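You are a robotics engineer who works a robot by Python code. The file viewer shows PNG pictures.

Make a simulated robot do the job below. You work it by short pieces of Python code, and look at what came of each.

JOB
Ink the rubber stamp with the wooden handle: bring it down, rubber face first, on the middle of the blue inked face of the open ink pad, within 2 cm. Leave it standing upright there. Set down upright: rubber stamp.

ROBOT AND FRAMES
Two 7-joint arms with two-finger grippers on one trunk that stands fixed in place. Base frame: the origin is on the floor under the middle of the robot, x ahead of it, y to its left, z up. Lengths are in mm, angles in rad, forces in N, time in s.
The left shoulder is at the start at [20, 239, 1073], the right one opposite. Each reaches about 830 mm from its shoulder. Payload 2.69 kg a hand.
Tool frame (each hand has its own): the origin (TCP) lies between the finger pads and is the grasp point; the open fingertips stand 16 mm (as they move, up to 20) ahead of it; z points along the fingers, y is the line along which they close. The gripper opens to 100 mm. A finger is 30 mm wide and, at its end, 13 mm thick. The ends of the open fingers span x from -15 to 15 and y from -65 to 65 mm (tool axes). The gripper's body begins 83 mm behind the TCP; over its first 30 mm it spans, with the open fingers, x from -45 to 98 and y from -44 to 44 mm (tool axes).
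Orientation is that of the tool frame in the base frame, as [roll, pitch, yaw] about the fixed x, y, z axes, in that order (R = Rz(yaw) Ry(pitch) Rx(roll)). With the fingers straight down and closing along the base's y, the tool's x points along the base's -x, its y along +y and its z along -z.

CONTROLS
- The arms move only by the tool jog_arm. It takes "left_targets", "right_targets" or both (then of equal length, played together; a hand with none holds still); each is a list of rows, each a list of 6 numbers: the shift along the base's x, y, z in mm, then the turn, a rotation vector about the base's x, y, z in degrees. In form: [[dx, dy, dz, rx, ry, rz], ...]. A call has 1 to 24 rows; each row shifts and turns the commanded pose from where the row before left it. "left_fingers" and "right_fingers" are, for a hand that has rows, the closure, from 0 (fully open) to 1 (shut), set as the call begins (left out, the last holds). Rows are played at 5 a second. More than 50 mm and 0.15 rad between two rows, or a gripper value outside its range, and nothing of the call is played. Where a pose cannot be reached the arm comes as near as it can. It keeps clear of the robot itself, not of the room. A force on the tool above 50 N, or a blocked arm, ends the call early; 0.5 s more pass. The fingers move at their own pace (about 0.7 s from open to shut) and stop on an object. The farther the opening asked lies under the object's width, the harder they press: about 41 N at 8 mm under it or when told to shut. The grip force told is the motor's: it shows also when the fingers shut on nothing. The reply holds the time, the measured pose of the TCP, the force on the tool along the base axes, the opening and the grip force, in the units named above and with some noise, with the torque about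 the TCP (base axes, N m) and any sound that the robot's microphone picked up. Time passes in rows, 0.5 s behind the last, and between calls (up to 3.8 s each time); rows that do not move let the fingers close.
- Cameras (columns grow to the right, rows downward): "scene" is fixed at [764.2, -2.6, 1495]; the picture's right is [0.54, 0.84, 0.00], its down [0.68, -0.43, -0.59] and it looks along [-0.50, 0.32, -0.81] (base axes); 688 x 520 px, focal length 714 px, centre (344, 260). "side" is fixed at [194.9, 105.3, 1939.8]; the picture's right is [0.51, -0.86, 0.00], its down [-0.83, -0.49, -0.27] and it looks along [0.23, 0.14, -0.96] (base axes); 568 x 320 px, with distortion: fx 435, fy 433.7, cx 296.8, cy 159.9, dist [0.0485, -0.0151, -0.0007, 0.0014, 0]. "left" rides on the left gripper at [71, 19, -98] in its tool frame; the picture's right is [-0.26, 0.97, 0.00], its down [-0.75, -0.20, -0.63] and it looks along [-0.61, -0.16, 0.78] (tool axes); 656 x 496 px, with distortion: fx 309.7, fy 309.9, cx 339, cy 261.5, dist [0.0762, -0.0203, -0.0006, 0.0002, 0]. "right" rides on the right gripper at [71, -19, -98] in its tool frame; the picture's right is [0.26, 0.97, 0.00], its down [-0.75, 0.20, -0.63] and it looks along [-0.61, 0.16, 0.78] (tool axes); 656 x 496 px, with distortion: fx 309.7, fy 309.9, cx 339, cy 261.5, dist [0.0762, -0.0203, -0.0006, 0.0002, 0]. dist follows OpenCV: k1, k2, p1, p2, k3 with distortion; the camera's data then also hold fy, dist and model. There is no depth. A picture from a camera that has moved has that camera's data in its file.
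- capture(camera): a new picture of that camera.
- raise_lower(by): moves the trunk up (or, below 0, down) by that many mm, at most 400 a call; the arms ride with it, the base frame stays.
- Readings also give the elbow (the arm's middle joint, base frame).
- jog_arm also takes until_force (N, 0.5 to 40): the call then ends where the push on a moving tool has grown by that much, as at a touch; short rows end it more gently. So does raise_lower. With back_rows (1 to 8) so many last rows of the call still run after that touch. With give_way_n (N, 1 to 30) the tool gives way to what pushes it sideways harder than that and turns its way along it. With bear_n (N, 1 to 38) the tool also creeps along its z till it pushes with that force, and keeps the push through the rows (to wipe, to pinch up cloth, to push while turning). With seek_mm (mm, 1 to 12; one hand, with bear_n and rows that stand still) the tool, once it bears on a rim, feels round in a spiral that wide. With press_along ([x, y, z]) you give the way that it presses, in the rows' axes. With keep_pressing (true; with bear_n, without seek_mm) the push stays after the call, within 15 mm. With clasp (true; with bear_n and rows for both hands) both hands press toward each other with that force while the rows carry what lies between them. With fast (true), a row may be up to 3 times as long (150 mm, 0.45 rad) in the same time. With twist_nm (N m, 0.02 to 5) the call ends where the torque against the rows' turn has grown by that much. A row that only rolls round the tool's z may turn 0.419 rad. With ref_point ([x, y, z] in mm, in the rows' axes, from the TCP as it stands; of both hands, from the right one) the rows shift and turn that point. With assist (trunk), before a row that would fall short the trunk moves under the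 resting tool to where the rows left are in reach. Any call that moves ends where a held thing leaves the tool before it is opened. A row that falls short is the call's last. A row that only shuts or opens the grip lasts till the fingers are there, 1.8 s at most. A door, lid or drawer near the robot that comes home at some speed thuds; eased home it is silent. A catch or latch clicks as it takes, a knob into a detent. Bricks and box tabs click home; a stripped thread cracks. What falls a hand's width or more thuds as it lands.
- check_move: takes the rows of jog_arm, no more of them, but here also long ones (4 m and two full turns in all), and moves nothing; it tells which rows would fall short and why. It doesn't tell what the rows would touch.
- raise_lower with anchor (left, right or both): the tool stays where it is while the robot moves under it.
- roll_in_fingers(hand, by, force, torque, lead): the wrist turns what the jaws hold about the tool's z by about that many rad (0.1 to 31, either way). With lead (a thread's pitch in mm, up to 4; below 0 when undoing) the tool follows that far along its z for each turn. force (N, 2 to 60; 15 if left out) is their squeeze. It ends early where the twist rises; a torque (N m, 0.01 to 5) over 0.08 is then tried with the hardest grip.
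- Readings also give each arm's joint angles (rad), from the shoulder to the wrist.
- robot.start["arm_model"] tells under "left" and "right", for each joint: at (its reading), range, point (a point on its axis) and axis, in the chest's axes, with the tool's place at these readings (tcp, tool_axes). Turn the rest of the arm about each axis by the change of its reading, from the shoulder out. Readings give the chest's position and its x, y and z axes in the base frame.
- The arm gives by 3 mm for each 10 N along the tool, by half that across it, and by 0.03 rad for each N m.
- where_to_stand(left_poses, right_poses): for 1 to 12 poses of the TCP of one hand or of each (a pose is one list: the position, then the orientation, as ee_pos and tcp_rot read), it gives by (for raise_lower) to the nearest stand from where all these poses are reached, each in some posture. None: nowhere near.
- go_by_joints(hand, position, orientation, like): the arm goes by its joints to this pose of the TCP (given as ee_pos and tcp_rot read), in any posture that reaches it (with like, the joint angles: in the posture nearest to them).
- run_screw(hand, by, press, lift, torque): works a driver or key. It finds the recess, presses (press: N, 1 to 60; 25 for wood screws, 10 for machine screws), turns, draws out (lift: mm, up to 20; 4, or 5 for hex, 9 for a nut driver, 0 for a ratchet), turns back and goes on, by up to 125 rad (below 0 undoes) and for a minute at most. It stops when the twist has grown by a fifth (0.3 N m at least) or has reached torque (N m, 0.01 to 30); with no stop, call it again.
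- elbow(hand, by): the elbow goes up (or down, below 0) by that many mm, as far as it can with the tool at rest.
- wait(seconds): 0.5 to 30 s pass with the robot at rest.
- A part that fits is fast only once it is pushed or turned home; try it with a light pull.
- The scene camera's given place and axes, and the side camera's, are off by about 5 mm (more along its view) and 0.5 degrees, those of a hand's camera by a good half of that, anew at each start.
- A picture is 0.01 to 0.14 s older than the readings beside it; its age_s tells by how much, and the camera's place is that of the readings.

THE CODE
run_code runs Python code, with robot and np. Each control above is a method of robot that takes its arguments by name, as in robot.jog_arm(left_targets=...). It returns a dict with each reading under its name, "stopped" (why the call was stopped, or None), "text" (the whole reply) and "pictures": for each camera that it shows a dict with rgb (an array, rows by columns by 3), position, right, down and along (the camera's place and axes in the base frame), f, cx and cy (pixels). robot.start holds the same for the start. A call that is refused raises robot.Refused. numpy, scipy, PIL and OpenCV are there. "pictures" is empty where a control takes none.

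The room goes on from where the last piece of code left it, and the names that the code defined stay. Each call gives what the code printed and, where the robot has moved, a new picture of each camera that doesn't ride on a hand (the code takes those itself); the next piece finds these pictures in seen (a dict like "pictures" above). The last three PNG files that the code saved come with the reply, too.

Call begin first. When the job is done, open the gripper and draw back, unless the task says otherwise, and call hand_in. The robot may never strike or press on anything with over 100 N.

Request:
begin()

```text
The code runs in /workdir/runs/start0.
t: 0.0
left_ee_pos: [291.1, 417.9, 1005.4]
left_tcp_rot: [-3.14, -0.001, 3.14]
left_ft_force: [-0.4, -0.1, 0.2]
left_torque: [-0.05, -0.01, -0.01]
left_finger_gap: 100.2
left_gripper_force: 0.1
left_joint angles: [2.889, -0.129, -0.782, 2.183, 0.367, -0.888, -0.988]
left_elbow: [118.3, 217.3, 1381.2]
right_ee_pos: [296.2, 29.8, 956.6]
right_tcp_rot: [-3.139, 0.0, 3.141]
right_ft_force: [-0.4, 0.3, 0.0]
right_torque: [-0.01, 0.01, 0.0]
right_finger_gap: 100.0
right_gripper_force: 0.1
right_joint angles: [2.7, -0.115, 0.906, 2.005, -0.408, -0.805, 1.171]
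right_elbow: [171.7, -176.5, 1352.9]
trunk travel left (down, up): [-300.0, 390.0]
chest position: [17.7, 0.2, 1072.6]
chest axes: [[0.9999, -0.0004, -0.0172], [0.0004, 1.0, -0.0001], [0.0172, 0.0, 0.9999]]
at 0 s; pictures: scene, side
```

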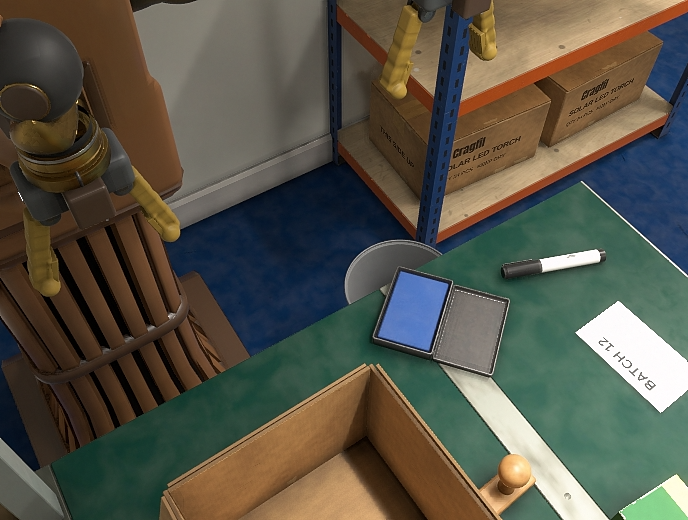

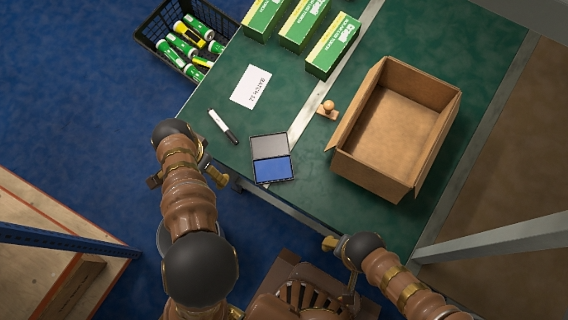

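```python
import numpy as np, cv2
from PIL import Image
print(robot.start.keys())
for k,v in robot.start.items():
    if k not in('pictures','text'): print(k, v)
for k,p in robot.start['pictures'].items():
    print(k,{a:b for a,b in p.items() if a!='rgb'})
L=robot.capture(camera='left'); R=robot.capture(camera='right')
print(L.keys())
pl=L['pictures']['left']; pr=R['pictures']['right']
print({a:b for a,b in pl.items() if a!='rgb'})
Image.fromarray(pl['rgb']).save('l.png'); Image.fromarray(pr['rgb']).save('r.png')
s=robot.start['pictures']['scene']['rgb']
Image.fromarray(s[240:520,340:688]).resize((348*3,280*3),Image.LANCZOS).save('s.png')
```

```text
dict_keys(['stopped', 'text', 't', 'left_ee_pos', 'left_tcp_rot', 'left_ft_force', 'left_torque', 'left_finger_gap', 'left_gripper_force', 'left_joint angles', 'left_elbow', 'right_ee_pos', 'right_tcp_rot', 'right_ft_force', 'right_torque', 'right_finger_gap', 'right_gripper_force', 'right_joint angles', 'right_elbow', 'trunk travel left (down, up)', 'chest position', 'chest axes', 'pictures', 'arm_model'])
stopped None
t 0.0
left_ee_pos [291.1, 417.9, 1005.4]
left_tcp_rot [-3.14, -0.001, 3.14]
left_ft_force [-0.4, -0.1, 0.2]
left_torque [-0.05, -0.01, -0.01]
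left_finger_gap 100.2
left_gripper_force 0.1
left_joint angles [2.889, -0.129, -0.782, 2.183, 0.367, -0.888, -0.988]
left_elbow [118.3, 217.3, 1381.2]
right_ee_pos [296.2, 29.8, 956.6]
right_tcp_rot [-3.139, 0.0, 3.141]
right_ft_force [-0.4, 0.3, 0.0]
right_torque [-0.01, 0.01, 0.0]
right_finger_gap 100.0
right_gripper_force 0.1
right_joint angles [2.7, -0.115, 0.906, 2.005, -0.408, -0.805, 1.171]
right_elbow [171.7, -176.5, 1352.9]
trunk travel left (down, up) [-300.0, 390.0]
chest position [17.7, 0.2, 1072.6]
chest axes [[0.9999, -0.0004, -0.0172], [0.0004, 1.0, -0.0001], [0.0172, 0.0, 0.9999]]
arm_model {'left': {'at': [2.88922, -0.12881, -0.78173, 2.18341, 0.36617, -0.88767, -0.98786], 'range': [[-1.15192, 2.96706], [-0.40143, 2.56563], [-2.56563, 2.56563], [0.03491, 2.51327], [-2.86234, 2.86234], [-2.00713, 2.00713], [-3.00197, 3.00197]], 'point': [[1.6, 169.7, 0.5], [1.6, 238.8, 0.5], [23.9, 226.3, 93.7], [97.1, 218.0, 309.1], [157.6, 288.2, 272.3], [248.5, 418.9, 147.2], [250.3, 418.7, 92.3]], 'axis': [[0.0, -1.0, -0.0001], [-0.9725, 0.0, 0.2331], [-0.2312, 0.1285, -0.9644], [-0.6638, 0.7038, 0.2529], [-0.449, -0.6455, 0.6179], [0.834, -0.551, 0.0304], [-0.0345, 0.0029, 0.9994]], 'slides': [False, False, False, False, False, False, False], 'tcp': [255.5, 418.3, -57.6], 'tool_axes': [[-0.9994, 0.0007, -0.0345], [0.0008, 1.0, -0.0028], [0.0345, -0.0029, -0.9994]]}, 'right': {'at': [2.70072, -0.11432, 0.90617, 2.00503, -0.40911, -0.80407, 1.17024], 'range': [[-1.15192, 2.96706], [-0.40143, 2.56563], [-2.56563, 2.56563], [0.03491, 2.51327], [-2.86234, 2.86234], [-2.00713, 2.00713], [-3.00197, 3.00197]], 'point': [[1.6, -169.8, 0.4], [1.6, -238.9, 0.4], [41.1, -227.8, 88.0], [148.8, -179.0, 282.5], [195.3, -103.2, 237.4], [257.0, 30.7, 98.7], [258.9, 30.6, 43.7]], 'axis':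 [[0.0, -1.0, -0.0001], [0.9116, 0.0, -0.4112], [0.4085, 0.1141, 0.9056], [-0.7465, 0.6127, 0.2595], [0.3047, 0.6614, -0.6853], [0.9202, -0.3901, 0.0326], [0.0344, -0.0024, -0.9994]], 'slides': [False, False, False, False, False, False, False], 'tcp': [264.0, 30.2, -106.2], 'tool_axes': [[-0.9994, 0.0002, -0.0344], [0.0003, 1.0, -0.0024], [0.0344, -0.0024, -0.9994]]}}
scene {'position': array([ 764.2,   -2.6, 1495. ]), 'right': array([0.5383, 0.8428, 0.    ]), 'down': array([ 0.68  , -0.4343, -0.5908]), 'along': array([-0.4979,  0.318 , -0.8068]), 'f': 714.3, 'cx': 344.0, 'cy': 260.0, 'age_s': 0.047}
right {'position': array([ 227.2,   12.2, 1055.1]), 'right': array([-0.2564,  0.9665, -0.002 ]), 'down': array([0.7501, 0.2003, 0.6303]), 'along': array([ 0.6097,  0.1601, -0.7763]), 'f': 309.7, 'cx': 339.0, 'cy': 261.5, 'fy': 309.9, 'dist': array([ 0.0762, -0.0203, -0.0006,  0.0002,  0.    ]), 'model': 'radial', 'age_s': 0.027}
left {'position': array([ 221.4,  436.7, 1103.6]), 'right': array([ 0.259 ,  0.9659, -0.0038]), 'down': array([ 0.7512, -0.1989,  0.6294]), 'along': array([ 0.6072, -0.1659, -0.777 ]), 'f': 309.7, 'cx': 339.0, 'cy': 261.5, 'fy': 309.9, 'dist': array([ 0.0762, -0.0203, -0.0006,  0.0002,  0.    ]), 'model': 'radial', 'age_s': 0.025}
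side {'position': array([ 194.9,  105.3, 1939.8]), 'right': array([ 0.5131, -0.8583,  0.    ]), 'down': array([-0.8271, -0.4945, -0.2671]), 'along': array([ 0.2293,  0.1371, -0.9637]), 'f': 435.0, 'cx': 296.8, 'cy': 159.9, 'fy': 433.7, 'dist': array([ 0.0485, -0.0151, -0.0007,  0.0014,  0.    ]), 'model': 'radial', 'age_s': 0.025}
dict_keys(['stopped', 'text', 'taken', 'pictures'])
{'position': array([ 221.4,  436.7, 1103.6]), 'right': array([ 0.259 ,  0.9659, -0.0038]), 'down': array([ 0.7512, -0.1989,  0.6294]), 'along': array([ 0.6072, -0.1659, -0.777 ]), 'f': 309.7, 'cx': 339.0, 'cy': 261.5, 'fy': 309.9, 'dist': array([ 0.0762, -0.0203, -0.0006,  0.0002,  0.    ]), 'model': 'radial', 'age_s': 0.025}
at 0 s; pictures: l.png, r.png, s.png
```

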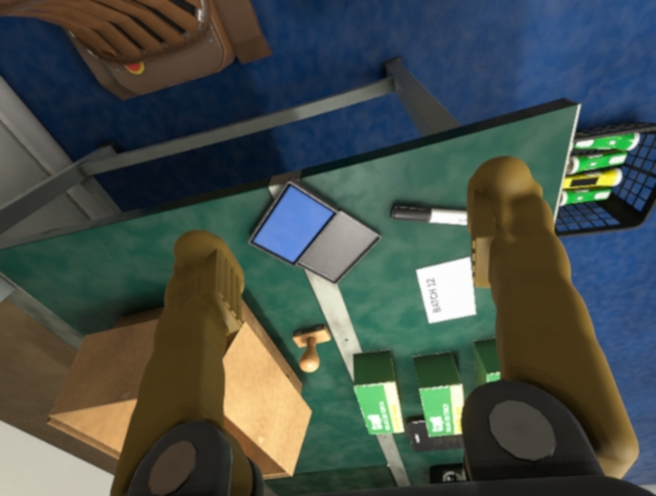

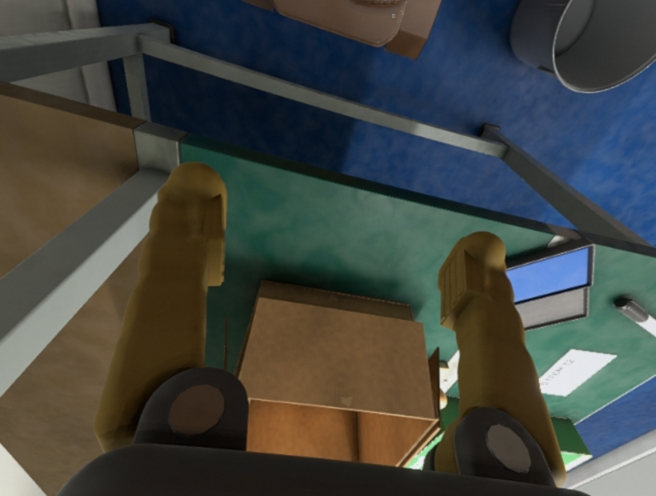

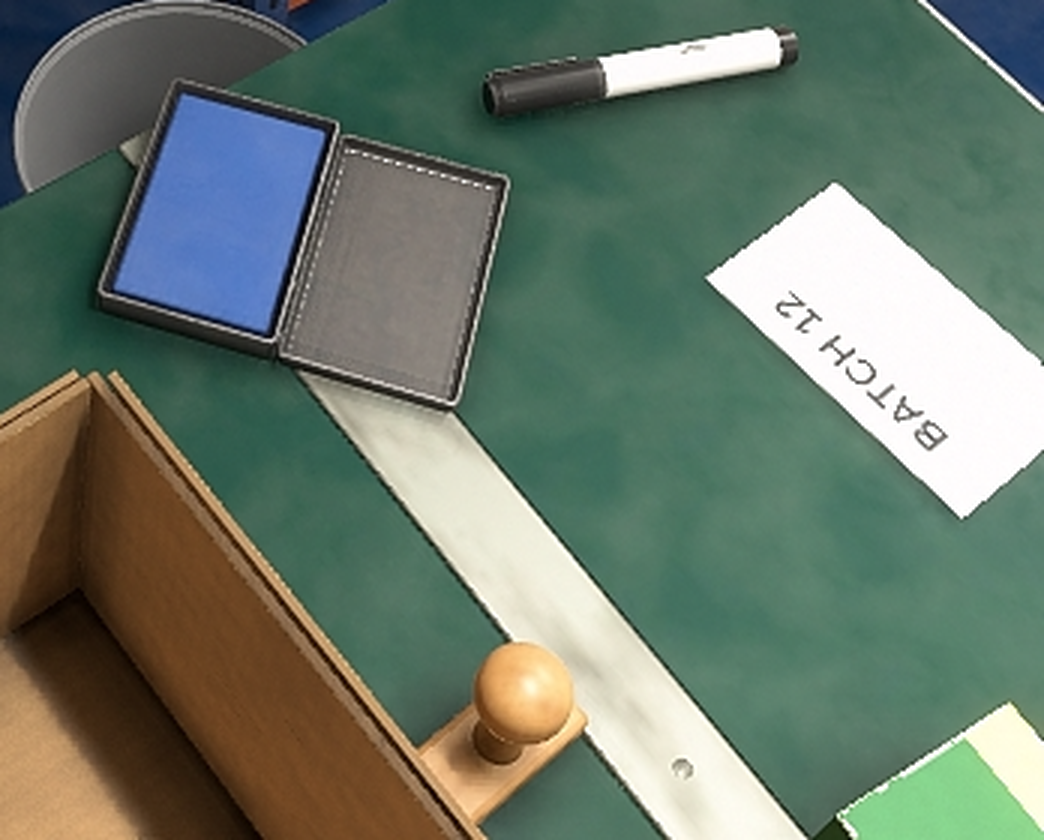

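```python
def ray(p,u,v):
    K=np.array([[p['f'],0,p['cx']],[0,p.get('fy',p['f']),p['cy']],[0,0,1.]])
    d=np.array(p.get('dist',np.zeros(5)),float)
    n=cv2.undistortPoints(np.array([[[u,v]]],float),K,d)[0,0]
    r=n[0]*np.array(p['right'])+n[1]*np.array(p['down'])+np.array(p['along'])
    return np.array(p['position'],float), r/np.linalg.norm(r)
def proj(p,X):
    X=np.atleast_2d(X).astype(float)-p['position']
    c=np.stack([X@p['right'],X@p['down'],X@p['along']],1)
    K=np.array([[p['f'],0,p['cx']],[0,p.get('fy',p['f']),p['cy']],[0,0,1.]])
    d=np.array(p.get('dist',np.zeros(5)),float)
    return cv2.projectPoints(c,np.zeros(3),np.zeros(3),K,d)[0][:,0]
def tri(obs):
    A=np.zeros((3,3));b=np.zeros(3);rs=[]
    for p,u,v in obs:
        o,r=ray(p,u,v);M=np.eye(3)-np.outer(r,r);A+=M;b+=M@o;rs.append((o,M))
    X=np.linalg.solve(A,b)
    return X.round(1),[round(float(np.linalg.norm(M@(X-o))),1) for o,M in rs]
def onz(p,u,v,z):
    o,r=ray(p,u,v);return o+r*(z-o[2])/r[2]
def crop(p,x0,y0,x1,y1,k,name):
    im=Image.fromarray(p['rgb'][y0:y1,x0:x1]).resize(((x1-x0)*k,(y1-y0)*k),Image.BICUBIC);im.save(name)
sc0=robot.start['pictures']['scene'];sd0=robot.start['pictures']['side'];pl0=pl
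crop(sd0,230,70,370,200,7,'a.png')
crop(pl0,230,160,400,390,5,'b.png')
```

```text
at 0 s; pictures: a.png, b.png
```

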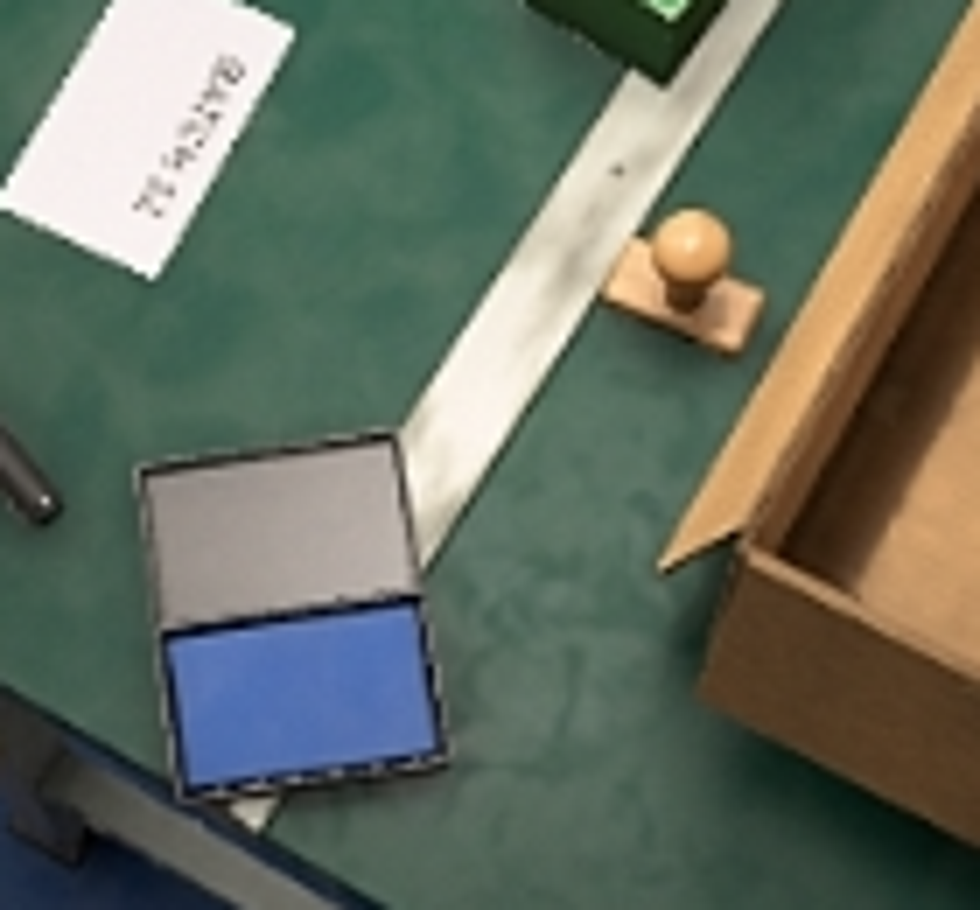

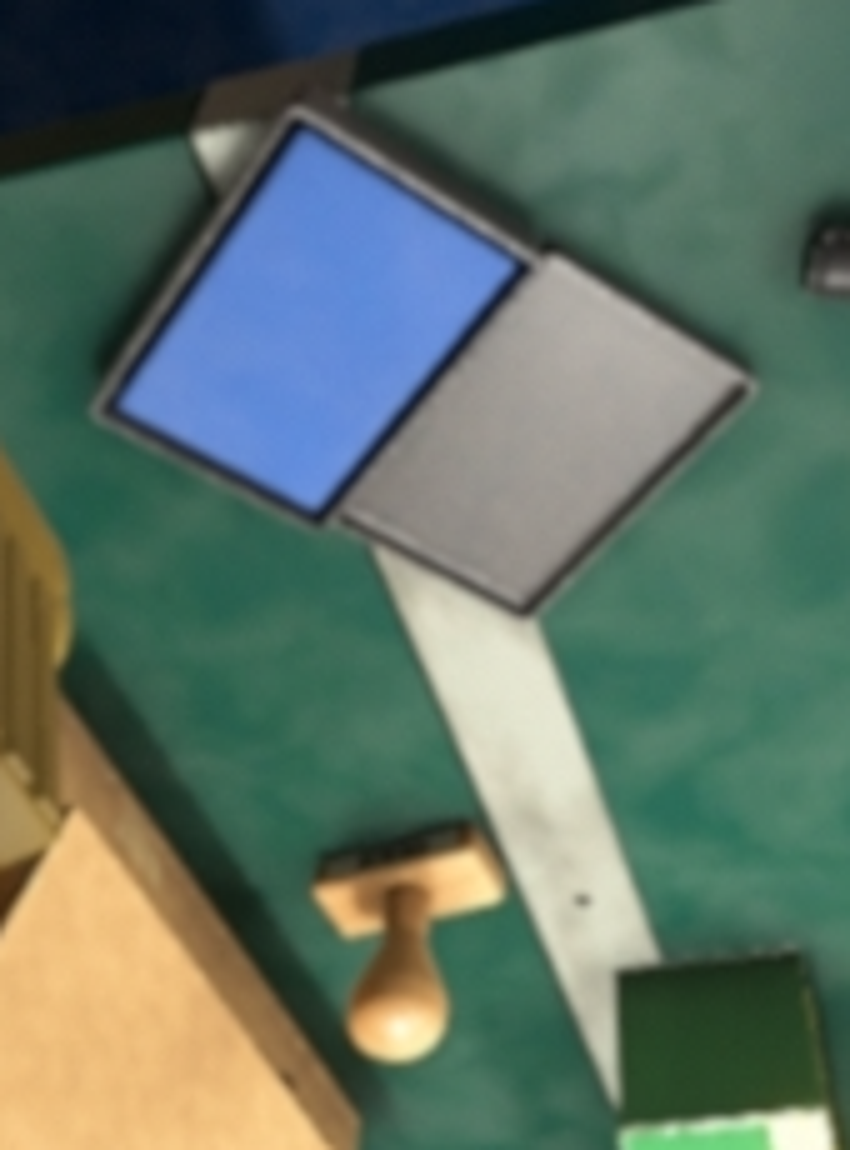

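```python
def cv_(x0,y0,k): return lambda X,Y:(x0+(X+.5)/k-.5,y0+(Y+.5)/k-.5)
S=cv_(340,240,3);D=cv_(230,70,7);Lc=cv_(230,160,5)
pts={'c1':((187,95),(190,787),(303,125)),'c2':((329,130),(170,638),(520,267)),'c3':((269,333),(413,603),(316,511)),'c4':((113,292),(438,750),(119,407)),'knob':((523,692),(692,246),(398,1012)),'screw':((682,768),(617,169),(582,901))}
T={}
for k,(a,b,c) in pts.items():
    T[k],e=tri([(sc0,*S(*a)),(sd0,*D(*b)),(pl0,*Lc(*c))]);print(k,T[k],e, tri([(sc0,*S(*a)),(pl0,*Lc(*c))]))
print(np.mean([T['c%d'%i] for i in(1,2,3,4)],0))
print('box corner',tri([(sc0,*S(95,375)),(sd0,*D(742,545))]))
```

```text
c1 [363.7 337.7 758.6] [2.1, 1.6, 1.0] (array([363.5, 338.6, 758.9]), [1.4, 1.4])
c2 [411.6 376.9 760.8] [1.1, 1.5, 0.4] (array([411.6, 377.7, 761.1]), [0.4, 0.4])
c3 [474.3 299.7 759.7] [0.9, 0.3, 0.6] (array([474.2, 299.9, 759.8]), [0.7, 0.7])
c4 [426.9 259.8 758.9] [0.4, 0.6, 0.4] (array([426.5, 260.1, 758.9]), [0.2, 0.2])
knob [645.9 271.5 808.6] [0.8, 1.6, 0.8] (array([645.5, 271. , 808.2]), [0.0, 0.0])
screw [685.4 325.3 746.2] [0.6, 1.6, 1.0] (array([685.2, 324.6, 745.9]), [0.2, 0.2])
[419.125 318.525 759.5  ]
box corner (array([516.7, 185.6, 909.4]), [0.4, 0.4])
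at 0 s; pictures: none, as the robot has not moved
```

```python
print('flap tip',tri([(sd0,*D(660,570)),(pl0,*Lc(62,690))]),tri([(sd0,*D(660,570)),(pl0,*Lc(78,805))]),tri([(sd0,*D(660,570)),(sc0,*S(115,372))]))
print('box corner left', proj(pl0,[516.7,185.6,909.4]))
for a in [(603,293),(737,355),(765,295),(635,238)]: print('base',onz(sd0,*D(*a),762).round(0))
print('green',onz(sd0,*D(663,88),745).round(0), onz(pl0,*Lc(618,972),745).round(0), onz(pl0,*Lc(800,955),745).round(0))
print('green top',tri([(sc0,*S(838,812)),(pl0,*Lc(620,1130))]))
crop(sd0,280,0,480,220,5,'a.png')
print(robot.check_move(left_targets=[[200,-90,0,0,0,-90],[155,-56,-50,0,0,0],[0,0,-148,0,0,0],[0,0,100,0,0,0],[-227,47,0,0,0,35],[0,0,-85,0,0,0]])['text'])
```

```text
flap tip (array([522.5, 211.9, 773.6]), [12.8, 12.8]) (array([522.7, 215.8, 809.3]), [0.4, 0.4]) (array([503.9, 206.9, 871.3]), [3.3, 3.3])
box corner left [[198.02020205 389.06435905]]
base [629. 301. 762.]
base [633. 240. 762.]
base [662. 243. 762.]
base [657. 302. 762.]
green [729. 329. 745.] [733. 327. 745.] [739. 397. 745.]
green top (array([728.7, 326.9, 812. ]), [0.7, 0.7])
left hand would fall short: row 2, 3, 4 (row 2: the arm is stretched; short by 7.0 mm and 0.0 rad; another posture of the arm reaches the last pose; with assist the robot looks for a place from which the rows are in reach)
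at 0 s; pictures: scene, side, a.png
```

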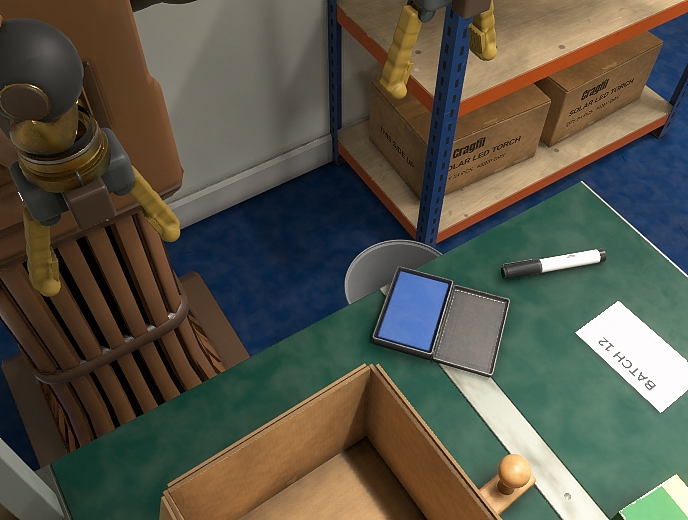

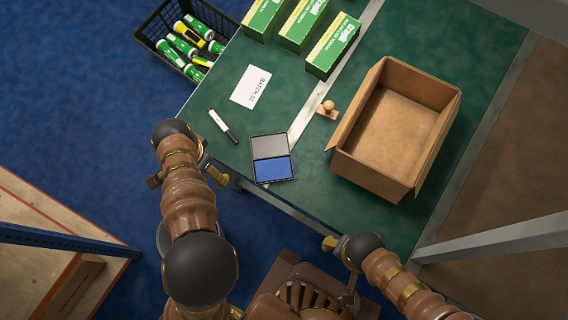

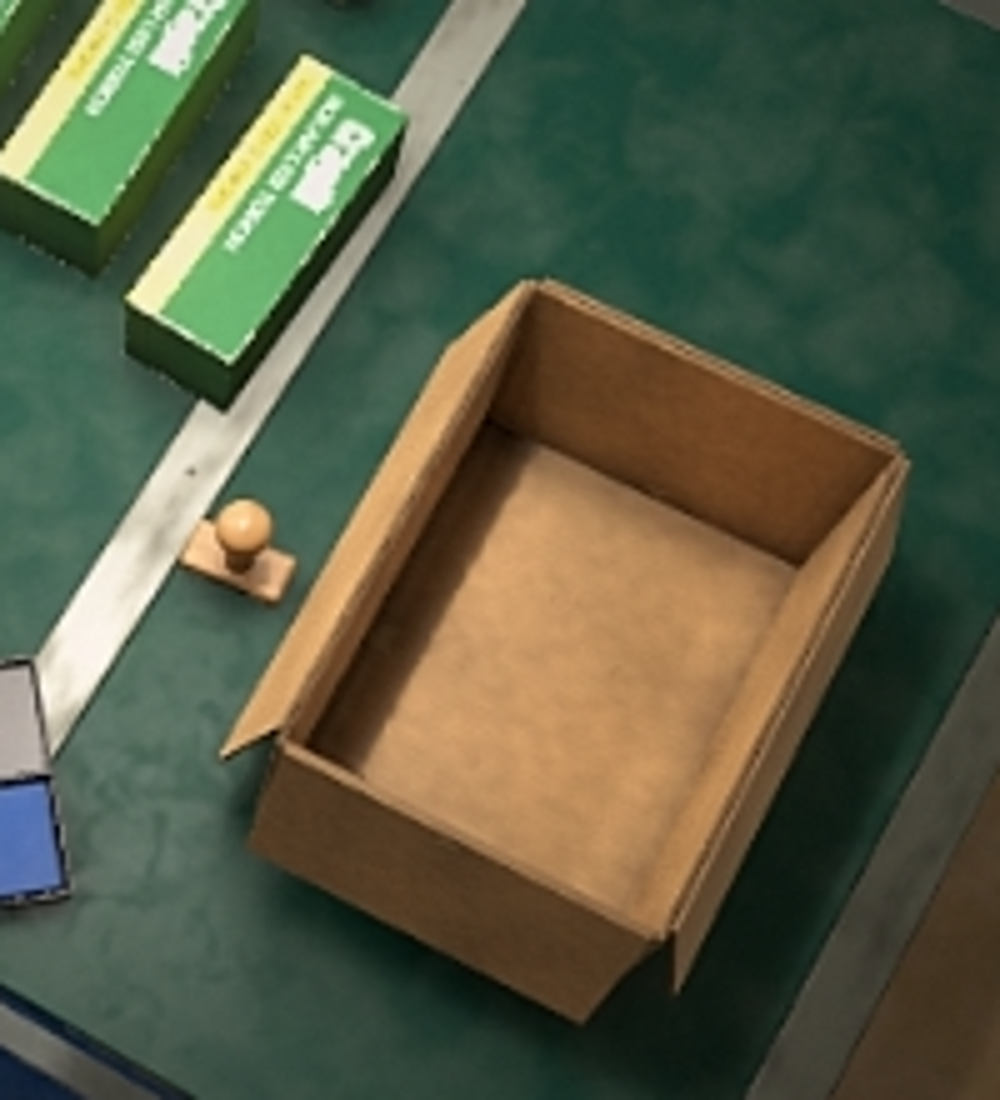

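```python
from scipy.spatial.transform import Rotation as Rot
def rows(d,r=(0,0,0),step=30,rstep=6):
    d=np.array(d,float);r=np.array(r,float)
    n=int(max(1,np.ceil(np.linalg.norm(d)/step),np.ceil(np.linalg.norm(r)/rstep)))
    return [list(np.r_[d/n,r/n])]*n
def show(o):
    print({k:o[k] for k in o if k.startswith('left') or k in('stopped','t','chest position')})
def cap(c='left'):
    return robot.capture(camera=c)['pictures'][c]
c=robot.check_move(left_targets=[[230,-120,-25,0,-15,0],[125,-26,-50,0,0,0],[0,0,-122,0,0,0],[0,0,100,0,0,0],[-227,47,0,0,0,35],[0,0,-85,0,0,0]]);print(c['text'])
o=robot.jog_arm(left_targets=rows([230,-120,-25],[0,-15,0],step=20)+[[0]*6]*2);print(o['text'])
p1=cap();Image.fromarray(p1['rgb']).resize((1312,992),Image.BICUBIC).save('l.png')
```

```text
every row is in reach
t: 4.4
left_ee_pos: [518.2, 295.5, 982.3]
left_tcp_rot: [-3.135, 0.261, -3.14]
left_ft_force: [0.2, -0.3, 0.8]
left_mean force: [0.29, -0.22, 0.22]
left_torque: [-0.01, -0.01, -0.01]
left_finger_gap: 100.2
left_gripper_force: 0.1
left_joint angles: [2.588, -0.227, -0.403, 1.745, 0.679, -0.766, -0.649]
left_elbow: [211.3, 177.4, 1330.0]
right_ee_pos: [296.7, 30.8, 956.7]
right_tcp_rot: [-3.138, -0.002, 3.141]
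right_ft_force: [-0.1, -0.3, 0.5]
right_mean force: [0.21, -0.09, -0.13]
right_torque: [-0.02, -0.03, -0.02]
right_finger_gap: 100.0
right_gripper_force: 0.0
right_joint angles: [2.7, -0.113, 0.904, 2.007, -0.41, -0.803, 1.169]
right_elbow: [171.7, -176.5, 1352.9]
left joints allow a turn about the tool's z of: [3.665, -0.698]
trunk travel left (down, up): [-300.0, 390.0]
chest position: [17.8, 0.1, 1072.5]
chest axes: [[0.9999, -0.0001, -0.0172], [0.0001, 1.0, 0.0], [0.0172, 0.0, 0.9999]]
at 4 s; pictures: scene, side, l.png
```

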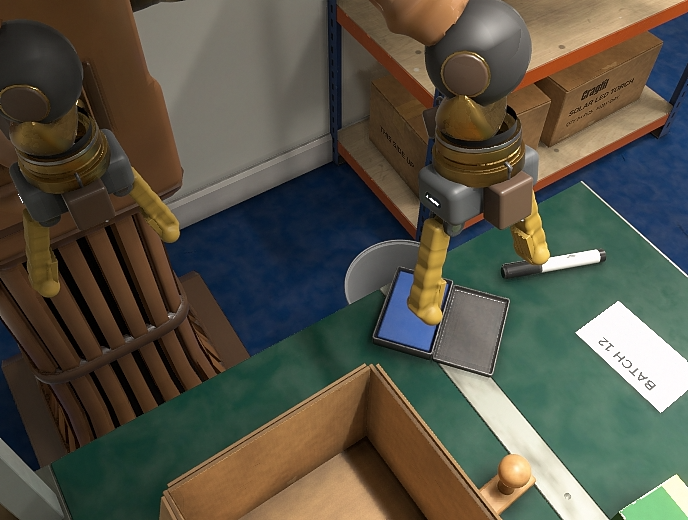

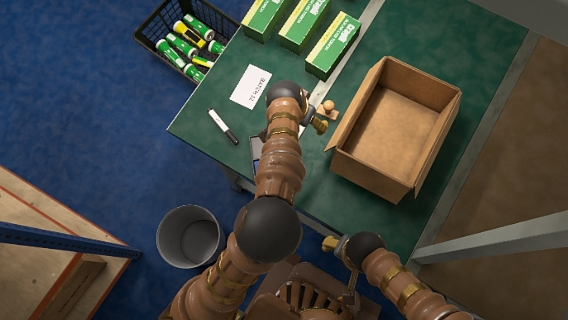

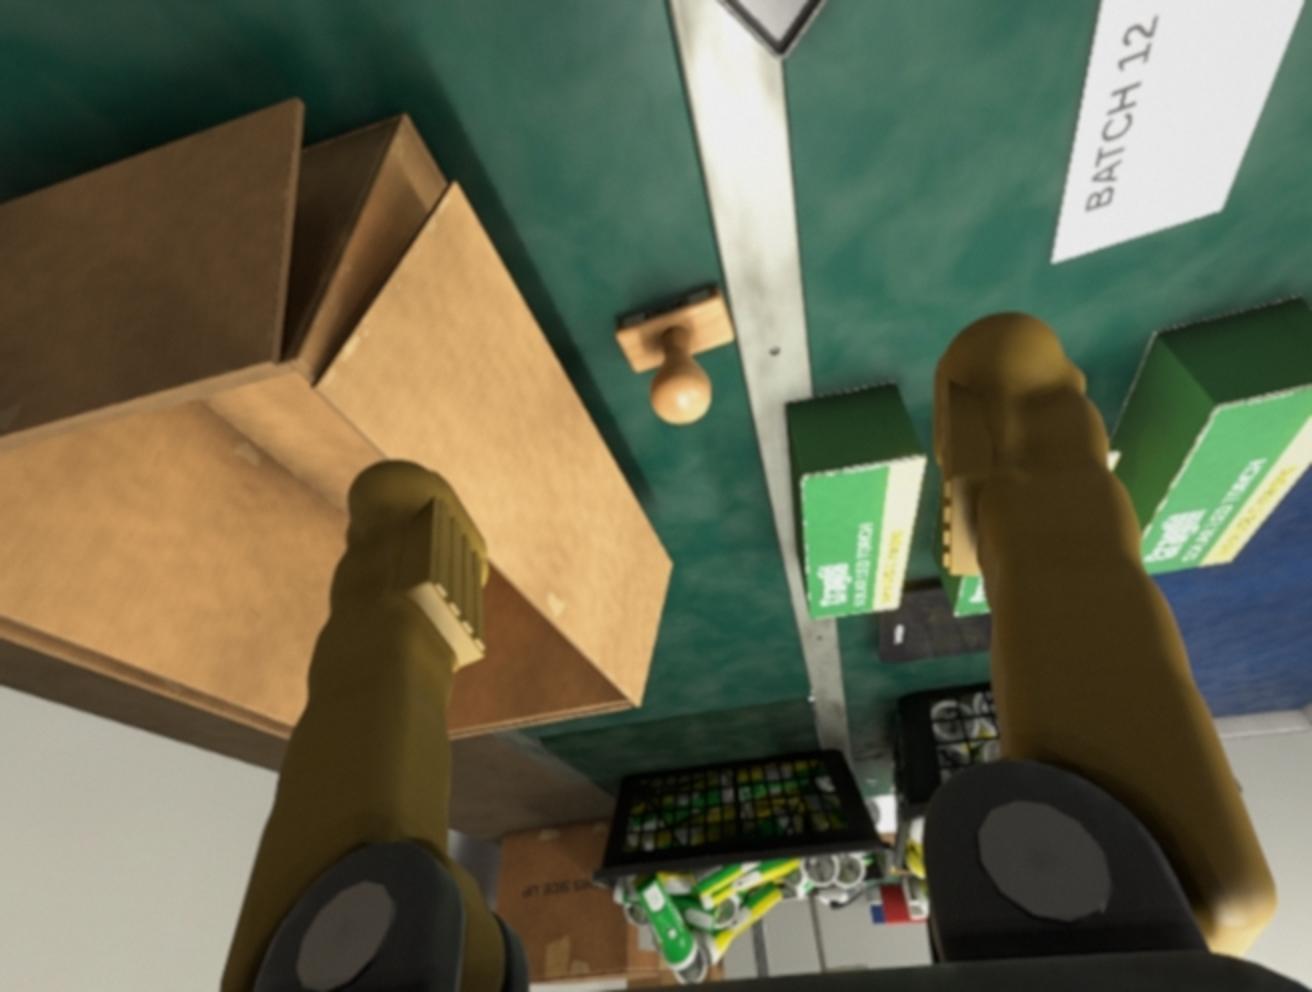

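```python
H=cv_(0,0,2)
print('knob',tri([(sc0,*S(523,692)),(pl0,*Lc(398,1012)),(p1,*H(681,393))]))
print('flap near',tri([(sd0,*D(660,570)),(pl0,*Lc(78,805)),(p1,*H(455,181))]))
A=cv_(280,0,5)
print('flap far',tri([(sd0,*A(448,345)),(p1,*H(672,565))]))
print('top near',tri([(sd0,*A(280,732)),(p1,*H(315,385))]),'top far',tri([(sd0,*A(528,280)),(p1,*H(640,706))]))
o=robot.jog_arm(left_targets=rows([90,-20,-50],step=15)+[[0]*6]*3,left_fingers=0.4);show(o)
p2=cap();Image.fromarray(p2['rgb']).resize((1312,992),Image.BICUBIC).save('l.png')
```

```text
knob (array([645.6, 272.2, 808. ]), [1.1, 1.3, 2.3])
flap near (array([522.2, 216.7, 808.6]), [1.2, 1.3, 2.2])
flap far (array([801.1, 227.9, 811.5]), [0.1, 0.1])
top near (array([521.7, 188.3, 908.8]), [1.4, 1.4]) top far (array([801.5, 199.8, 912.3]), [1.0, 1.0])
{'stopped': None, 't': 6.4, 'left_ee_pos': [606.7, 276.8, 931.4], 'left_tcp_rot': [-3.136, 0.261, -3.141], 'left_ft_force': [-0.3, -0.4, -0.8], 'left_mean force': [0.46, 0.02, -0.04], 'left_torque': [0.01, 0.0, -0.01], 'left_finger_gap': 59.8, 'left_gripper_force': 0.0, 'left_joint angles': [2.286, -0.206, -0.41, 1.358, 0.658, -0.81, -0.489], 'left_elbow': [276.1, 183.7, 1259.4], "left joints allow a turn about the tool's z of": [3.491, -0.873], 'chest position': [17.8, 0.1, 1072.5]}
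at 6 s; pictures: scene, side, l.png
```

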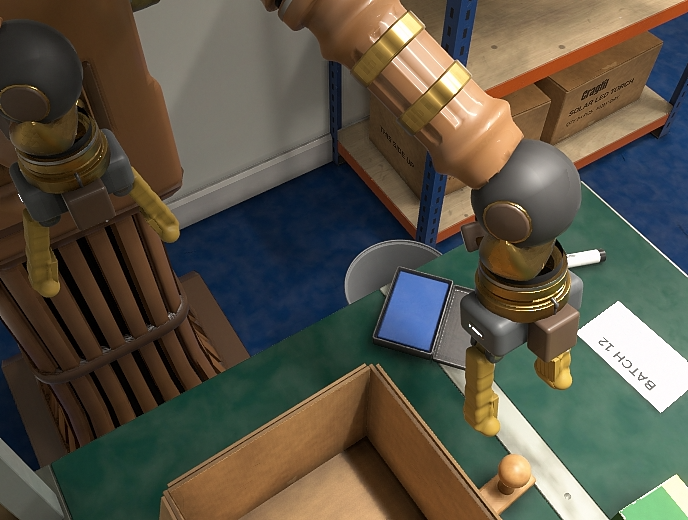

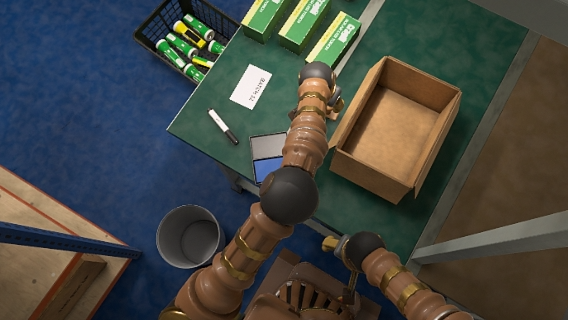

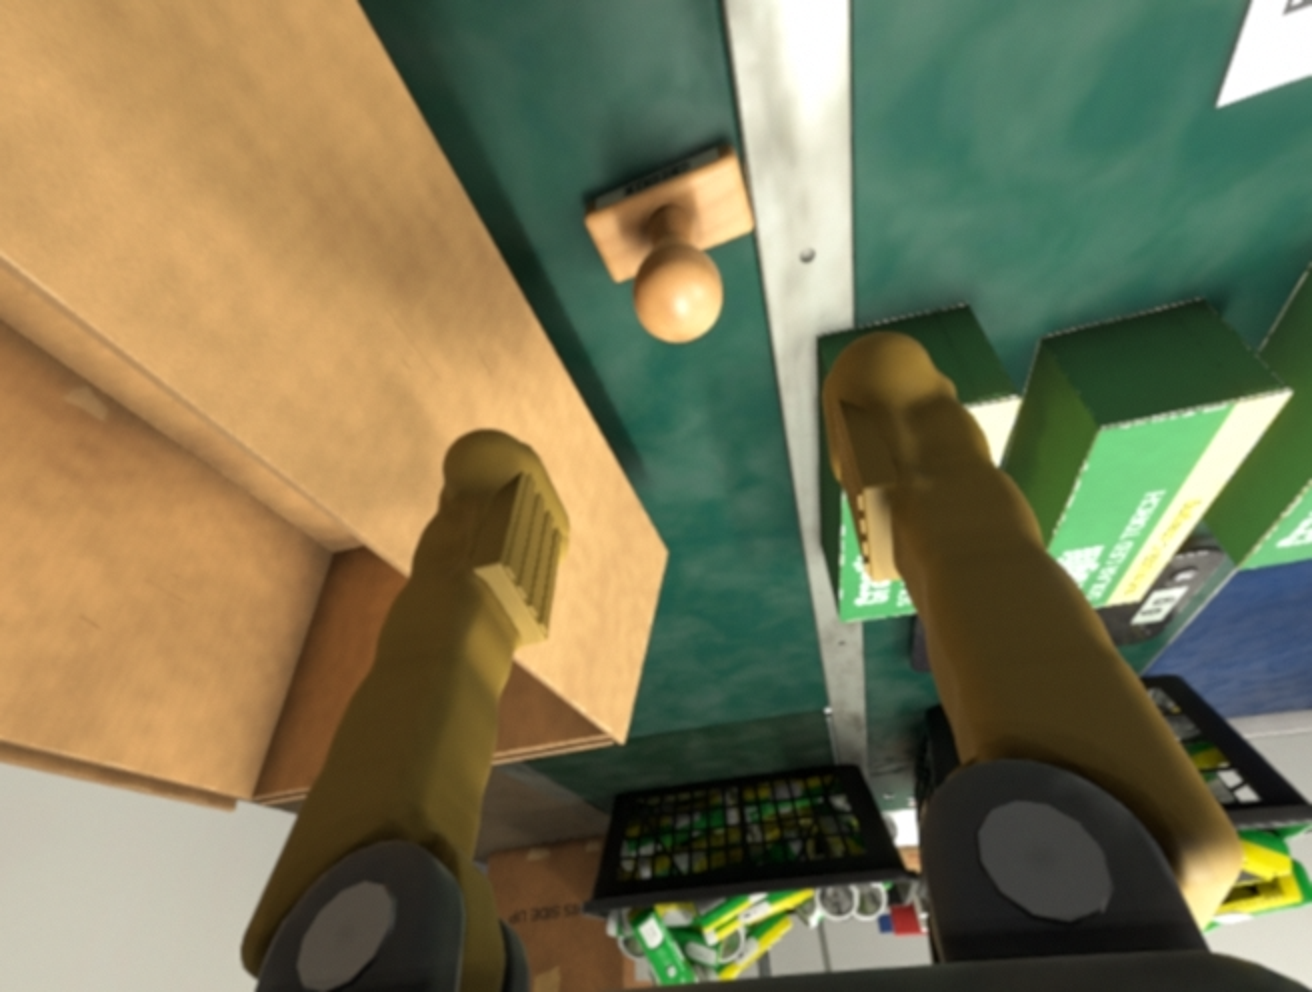

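```python
print('knob',tri([(sc0,*S(523,692)),(pl0,*Lc(398,1012)),(p1,*H(681,393)),(p2,*H(678,294))]))
print('knob hand only',tri([(pl0,*Lc(398,1012)),(p1,*H(681,393)),(p2,*H(678,294))]))
K=np.array([645.6,272,808]); print('dia',np.linalg.norm(K-p2['position'])*88/2/309.7)
for n,a,b in [('a',(616,333),(585,216)),('b',(720,292),(733,152)),('c',(735,338),(753,229)),('d',(637,372),(615,283))]:
    print(n,tri([(p1,*H(*a)),(p2,*H(*b))]),onz(p2,*H(*b),762).round(1))
print('screw',tri([(pl0,*Lc(582,901)),(p1,*H(774,351)),(p2,*H(807,256))]))
zt=np.array([np.sin(np.radians(15)),0,-np.cos(np.radians(15))])
tgt=K-45*zt
o=robot.jog_arm(left_targets=rows(tgt-np.array(o['left_ee_pos']),step=10)+[[0]*6]*3,left_fingers=0.52);show(o);print(tgt)
p3=cap();im=cv2.resize(p3['rgb'],None,fx=2,fy=2,interpolation=cv2.INTER_CUBIC)
for X in [K,o['left_ee_pos']]:
    u,v=proj(p3,X)[0];cv2.drawMarker(im,(int(2*u+.5),int(2*v+.5)),(255,0,0),0,14,1)
Image.fromarray(im).save('l.png')
```

```text
knob (array([645.9, 273.3, 808. ]), [2.2, 2.4, 1.2, 3.2])
knob hand only (array([643.1, 274.7, 811.4]), [2.8, 0.3, 2.5])
dia 34.07679141060339
a (array([636.2, 243. , 757.7]), [1.0, 1.0]) [634.2 244.9 762. ]
b (array([632.1, 304.8, 752.2]), [0.8, 0.8]) [627.9 305.3 762. ]
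c (array([661.1, 307.6, 756.3]), [0.8, 0.8]) [658.2 308.1 762. ]
d (array([669.4, 244.5, 753.7]), [0.4, 0.4]) [664.4 246.7 762. ]
screw (array([681.5, 327.8, 751. ]), [2.8, 0.2, 2.7])
{'stopped': None, 't': 8.9, 'left_ee_pos': [634.9, 272.4, 849.6], 'left_tcp_rot': [-3.14, 0.259, 3.14], 'left_ft_force': [-0.4, -0.1, -0.5], 'left_mean force': [-0.2, 0.23, 0.25], 'left_torque': [-0.03, 0.02, -0.02], 'left_finger_gap': 48.2, 'left_gripper_force': 0.1, 'left_joint angles': [2.07, -0.168, -0.387, 1.197, 0.654, -0.726, -0.449], 'left_elbow': [317.1, 194.4, 1201.2], "left joints allow a turn about the tool's z of": [3.316, -2.269], 'chest position': [17.9, 0.1, 1072.5]}
[633.95314297 272.         851.46666218]
at 9 s; pictures: scene, side, l.png
```

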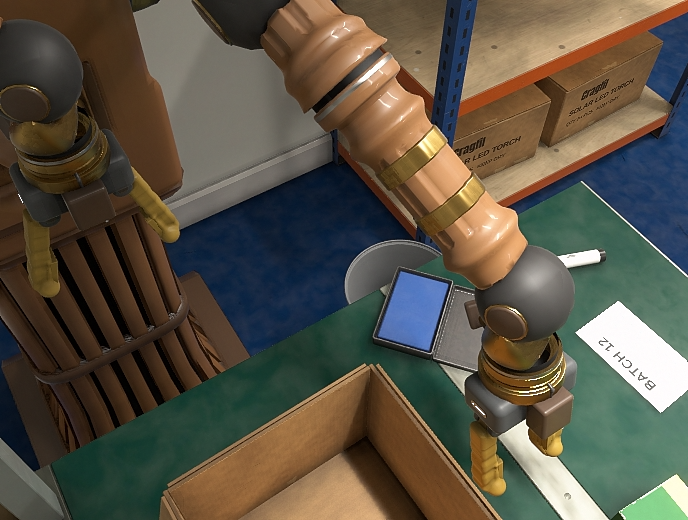

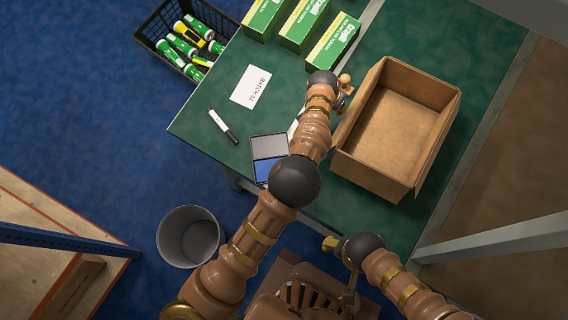

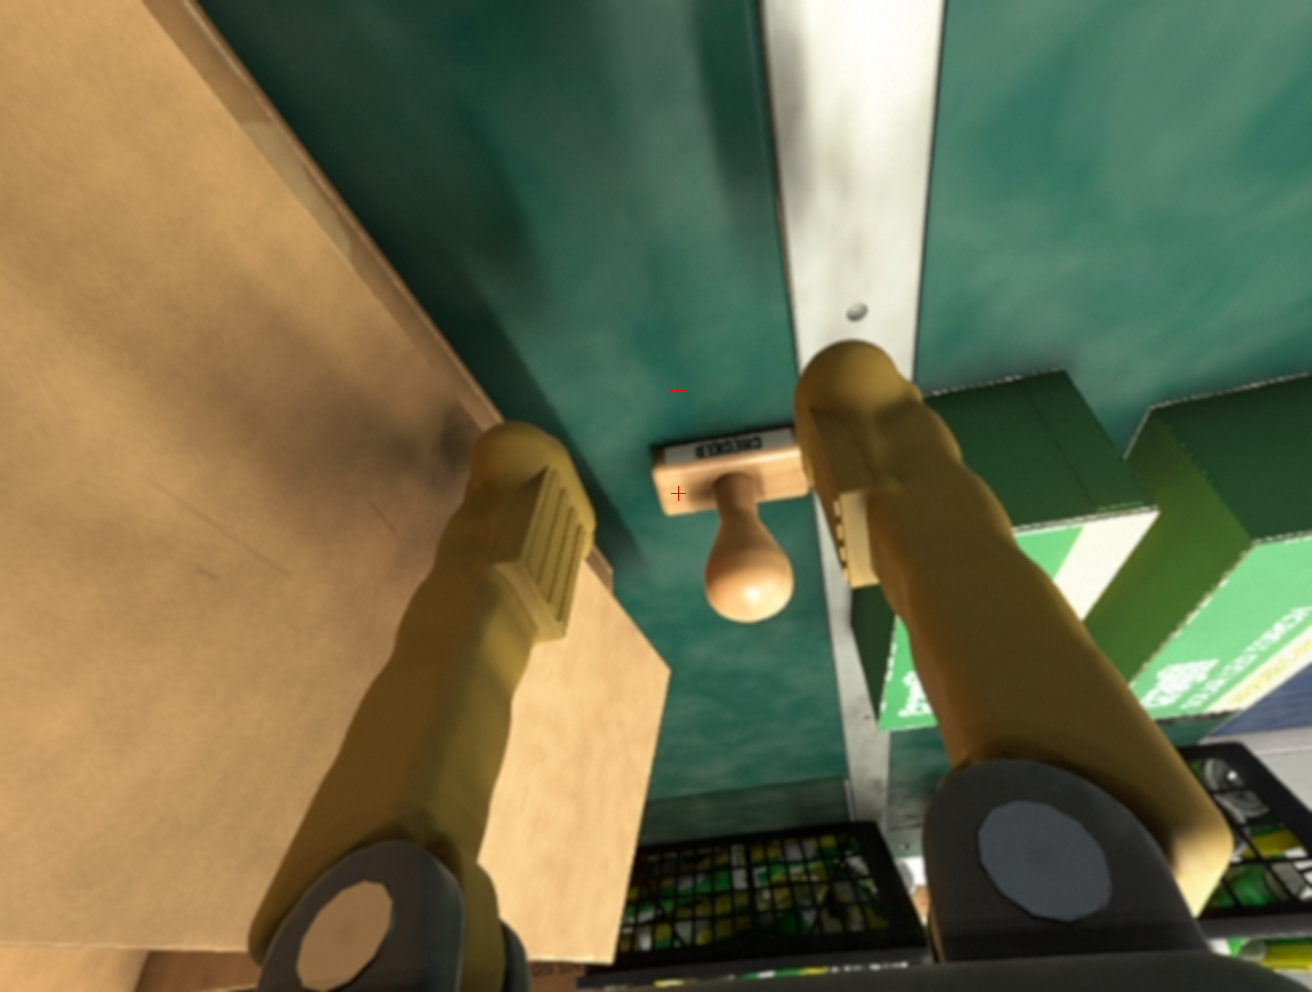

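```python
print(o['text'])
w=robot.wait(seconds=2)
p4=cap();sd1=cap('side');sc1=cap('scene')
Image.fromarray(cv2.resize(p4['rgb'],None,fx=2,fy=2,interpolation=cv2.INTER_CUBIC)).save('l.png')
crop(sd1,280,0,480,220,5,'a.png')
print('knob',tri([(sd1,345,79),(p3,*H(749,578))]), onz(p3,*H(749,578),808))
print('screw',proj(p3,T['screw'])*2)
for b in [(653,467),(667,515),(808,493),(800,445)]: print(onz(p3,*H(*b),760).round(1))
```

```text
t: 8.9
left_ee_pos: [634.9, 272.4, 849.6]
left_tcp_rot: [-3.14, 0.259, 3.14]
left_ft_force: [-0.4, -0.1, -0.5]
left_mean force: [-0.2, 0.23, 0.25]
left_torque: [-0.03, 0.02, -0.02]
left_finger_gap: 48.2
left_gripper_force: 0.1
left_joint angles: [2.07, -0.168, -0.387, 1.197, 0.654, -0.726, -0.449]
left_elbow: [317.1, 194.4, 1201.2]
right_ee_pos: [296.7, 30.7, 956.7]
right_tcp_rot: [-3.138, 0.0, 3.141]
right_ft_force: [-0.4, 0.2, 0.6]
right_mean force: [-0.08, -0.16, 0.18]
right_torque: [-0.04, 0.0, -0.02]
right_finger_gap: 100.0
right_gripper_force: 0.1
right_joint angles: [2.7, -0.113, 0.904, 2.007, -0.41, -0.803, 1.169]
right_elbow: [171.7, -176.5, 1352.9]
left joints allow a turn about the tool's z of: [3.316, -2.269]
trunk travel left (down, up): [-300.0, 390.0]
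chest position: [17.9, 0.1, 1072.5]
chest axes: [[0.9998, 0.0, -0.0174], [0.0, 1.0, 0.0], [0.0174, 0.0, 0.9998]]
knob (array([740. , 273.1, 808.1]), [1.6, 1.6]) [741.11797862 274.53786527 808.        ]
screw [[845.6444337  315.17328715]]
[722.9 244.8 760. ]
[755.3 241.7 760. ]
[760.5 303.6 760. ]
[729.1 303.2 760. ]
at 11 s; pictures: scene, side, l.png, a.png
```

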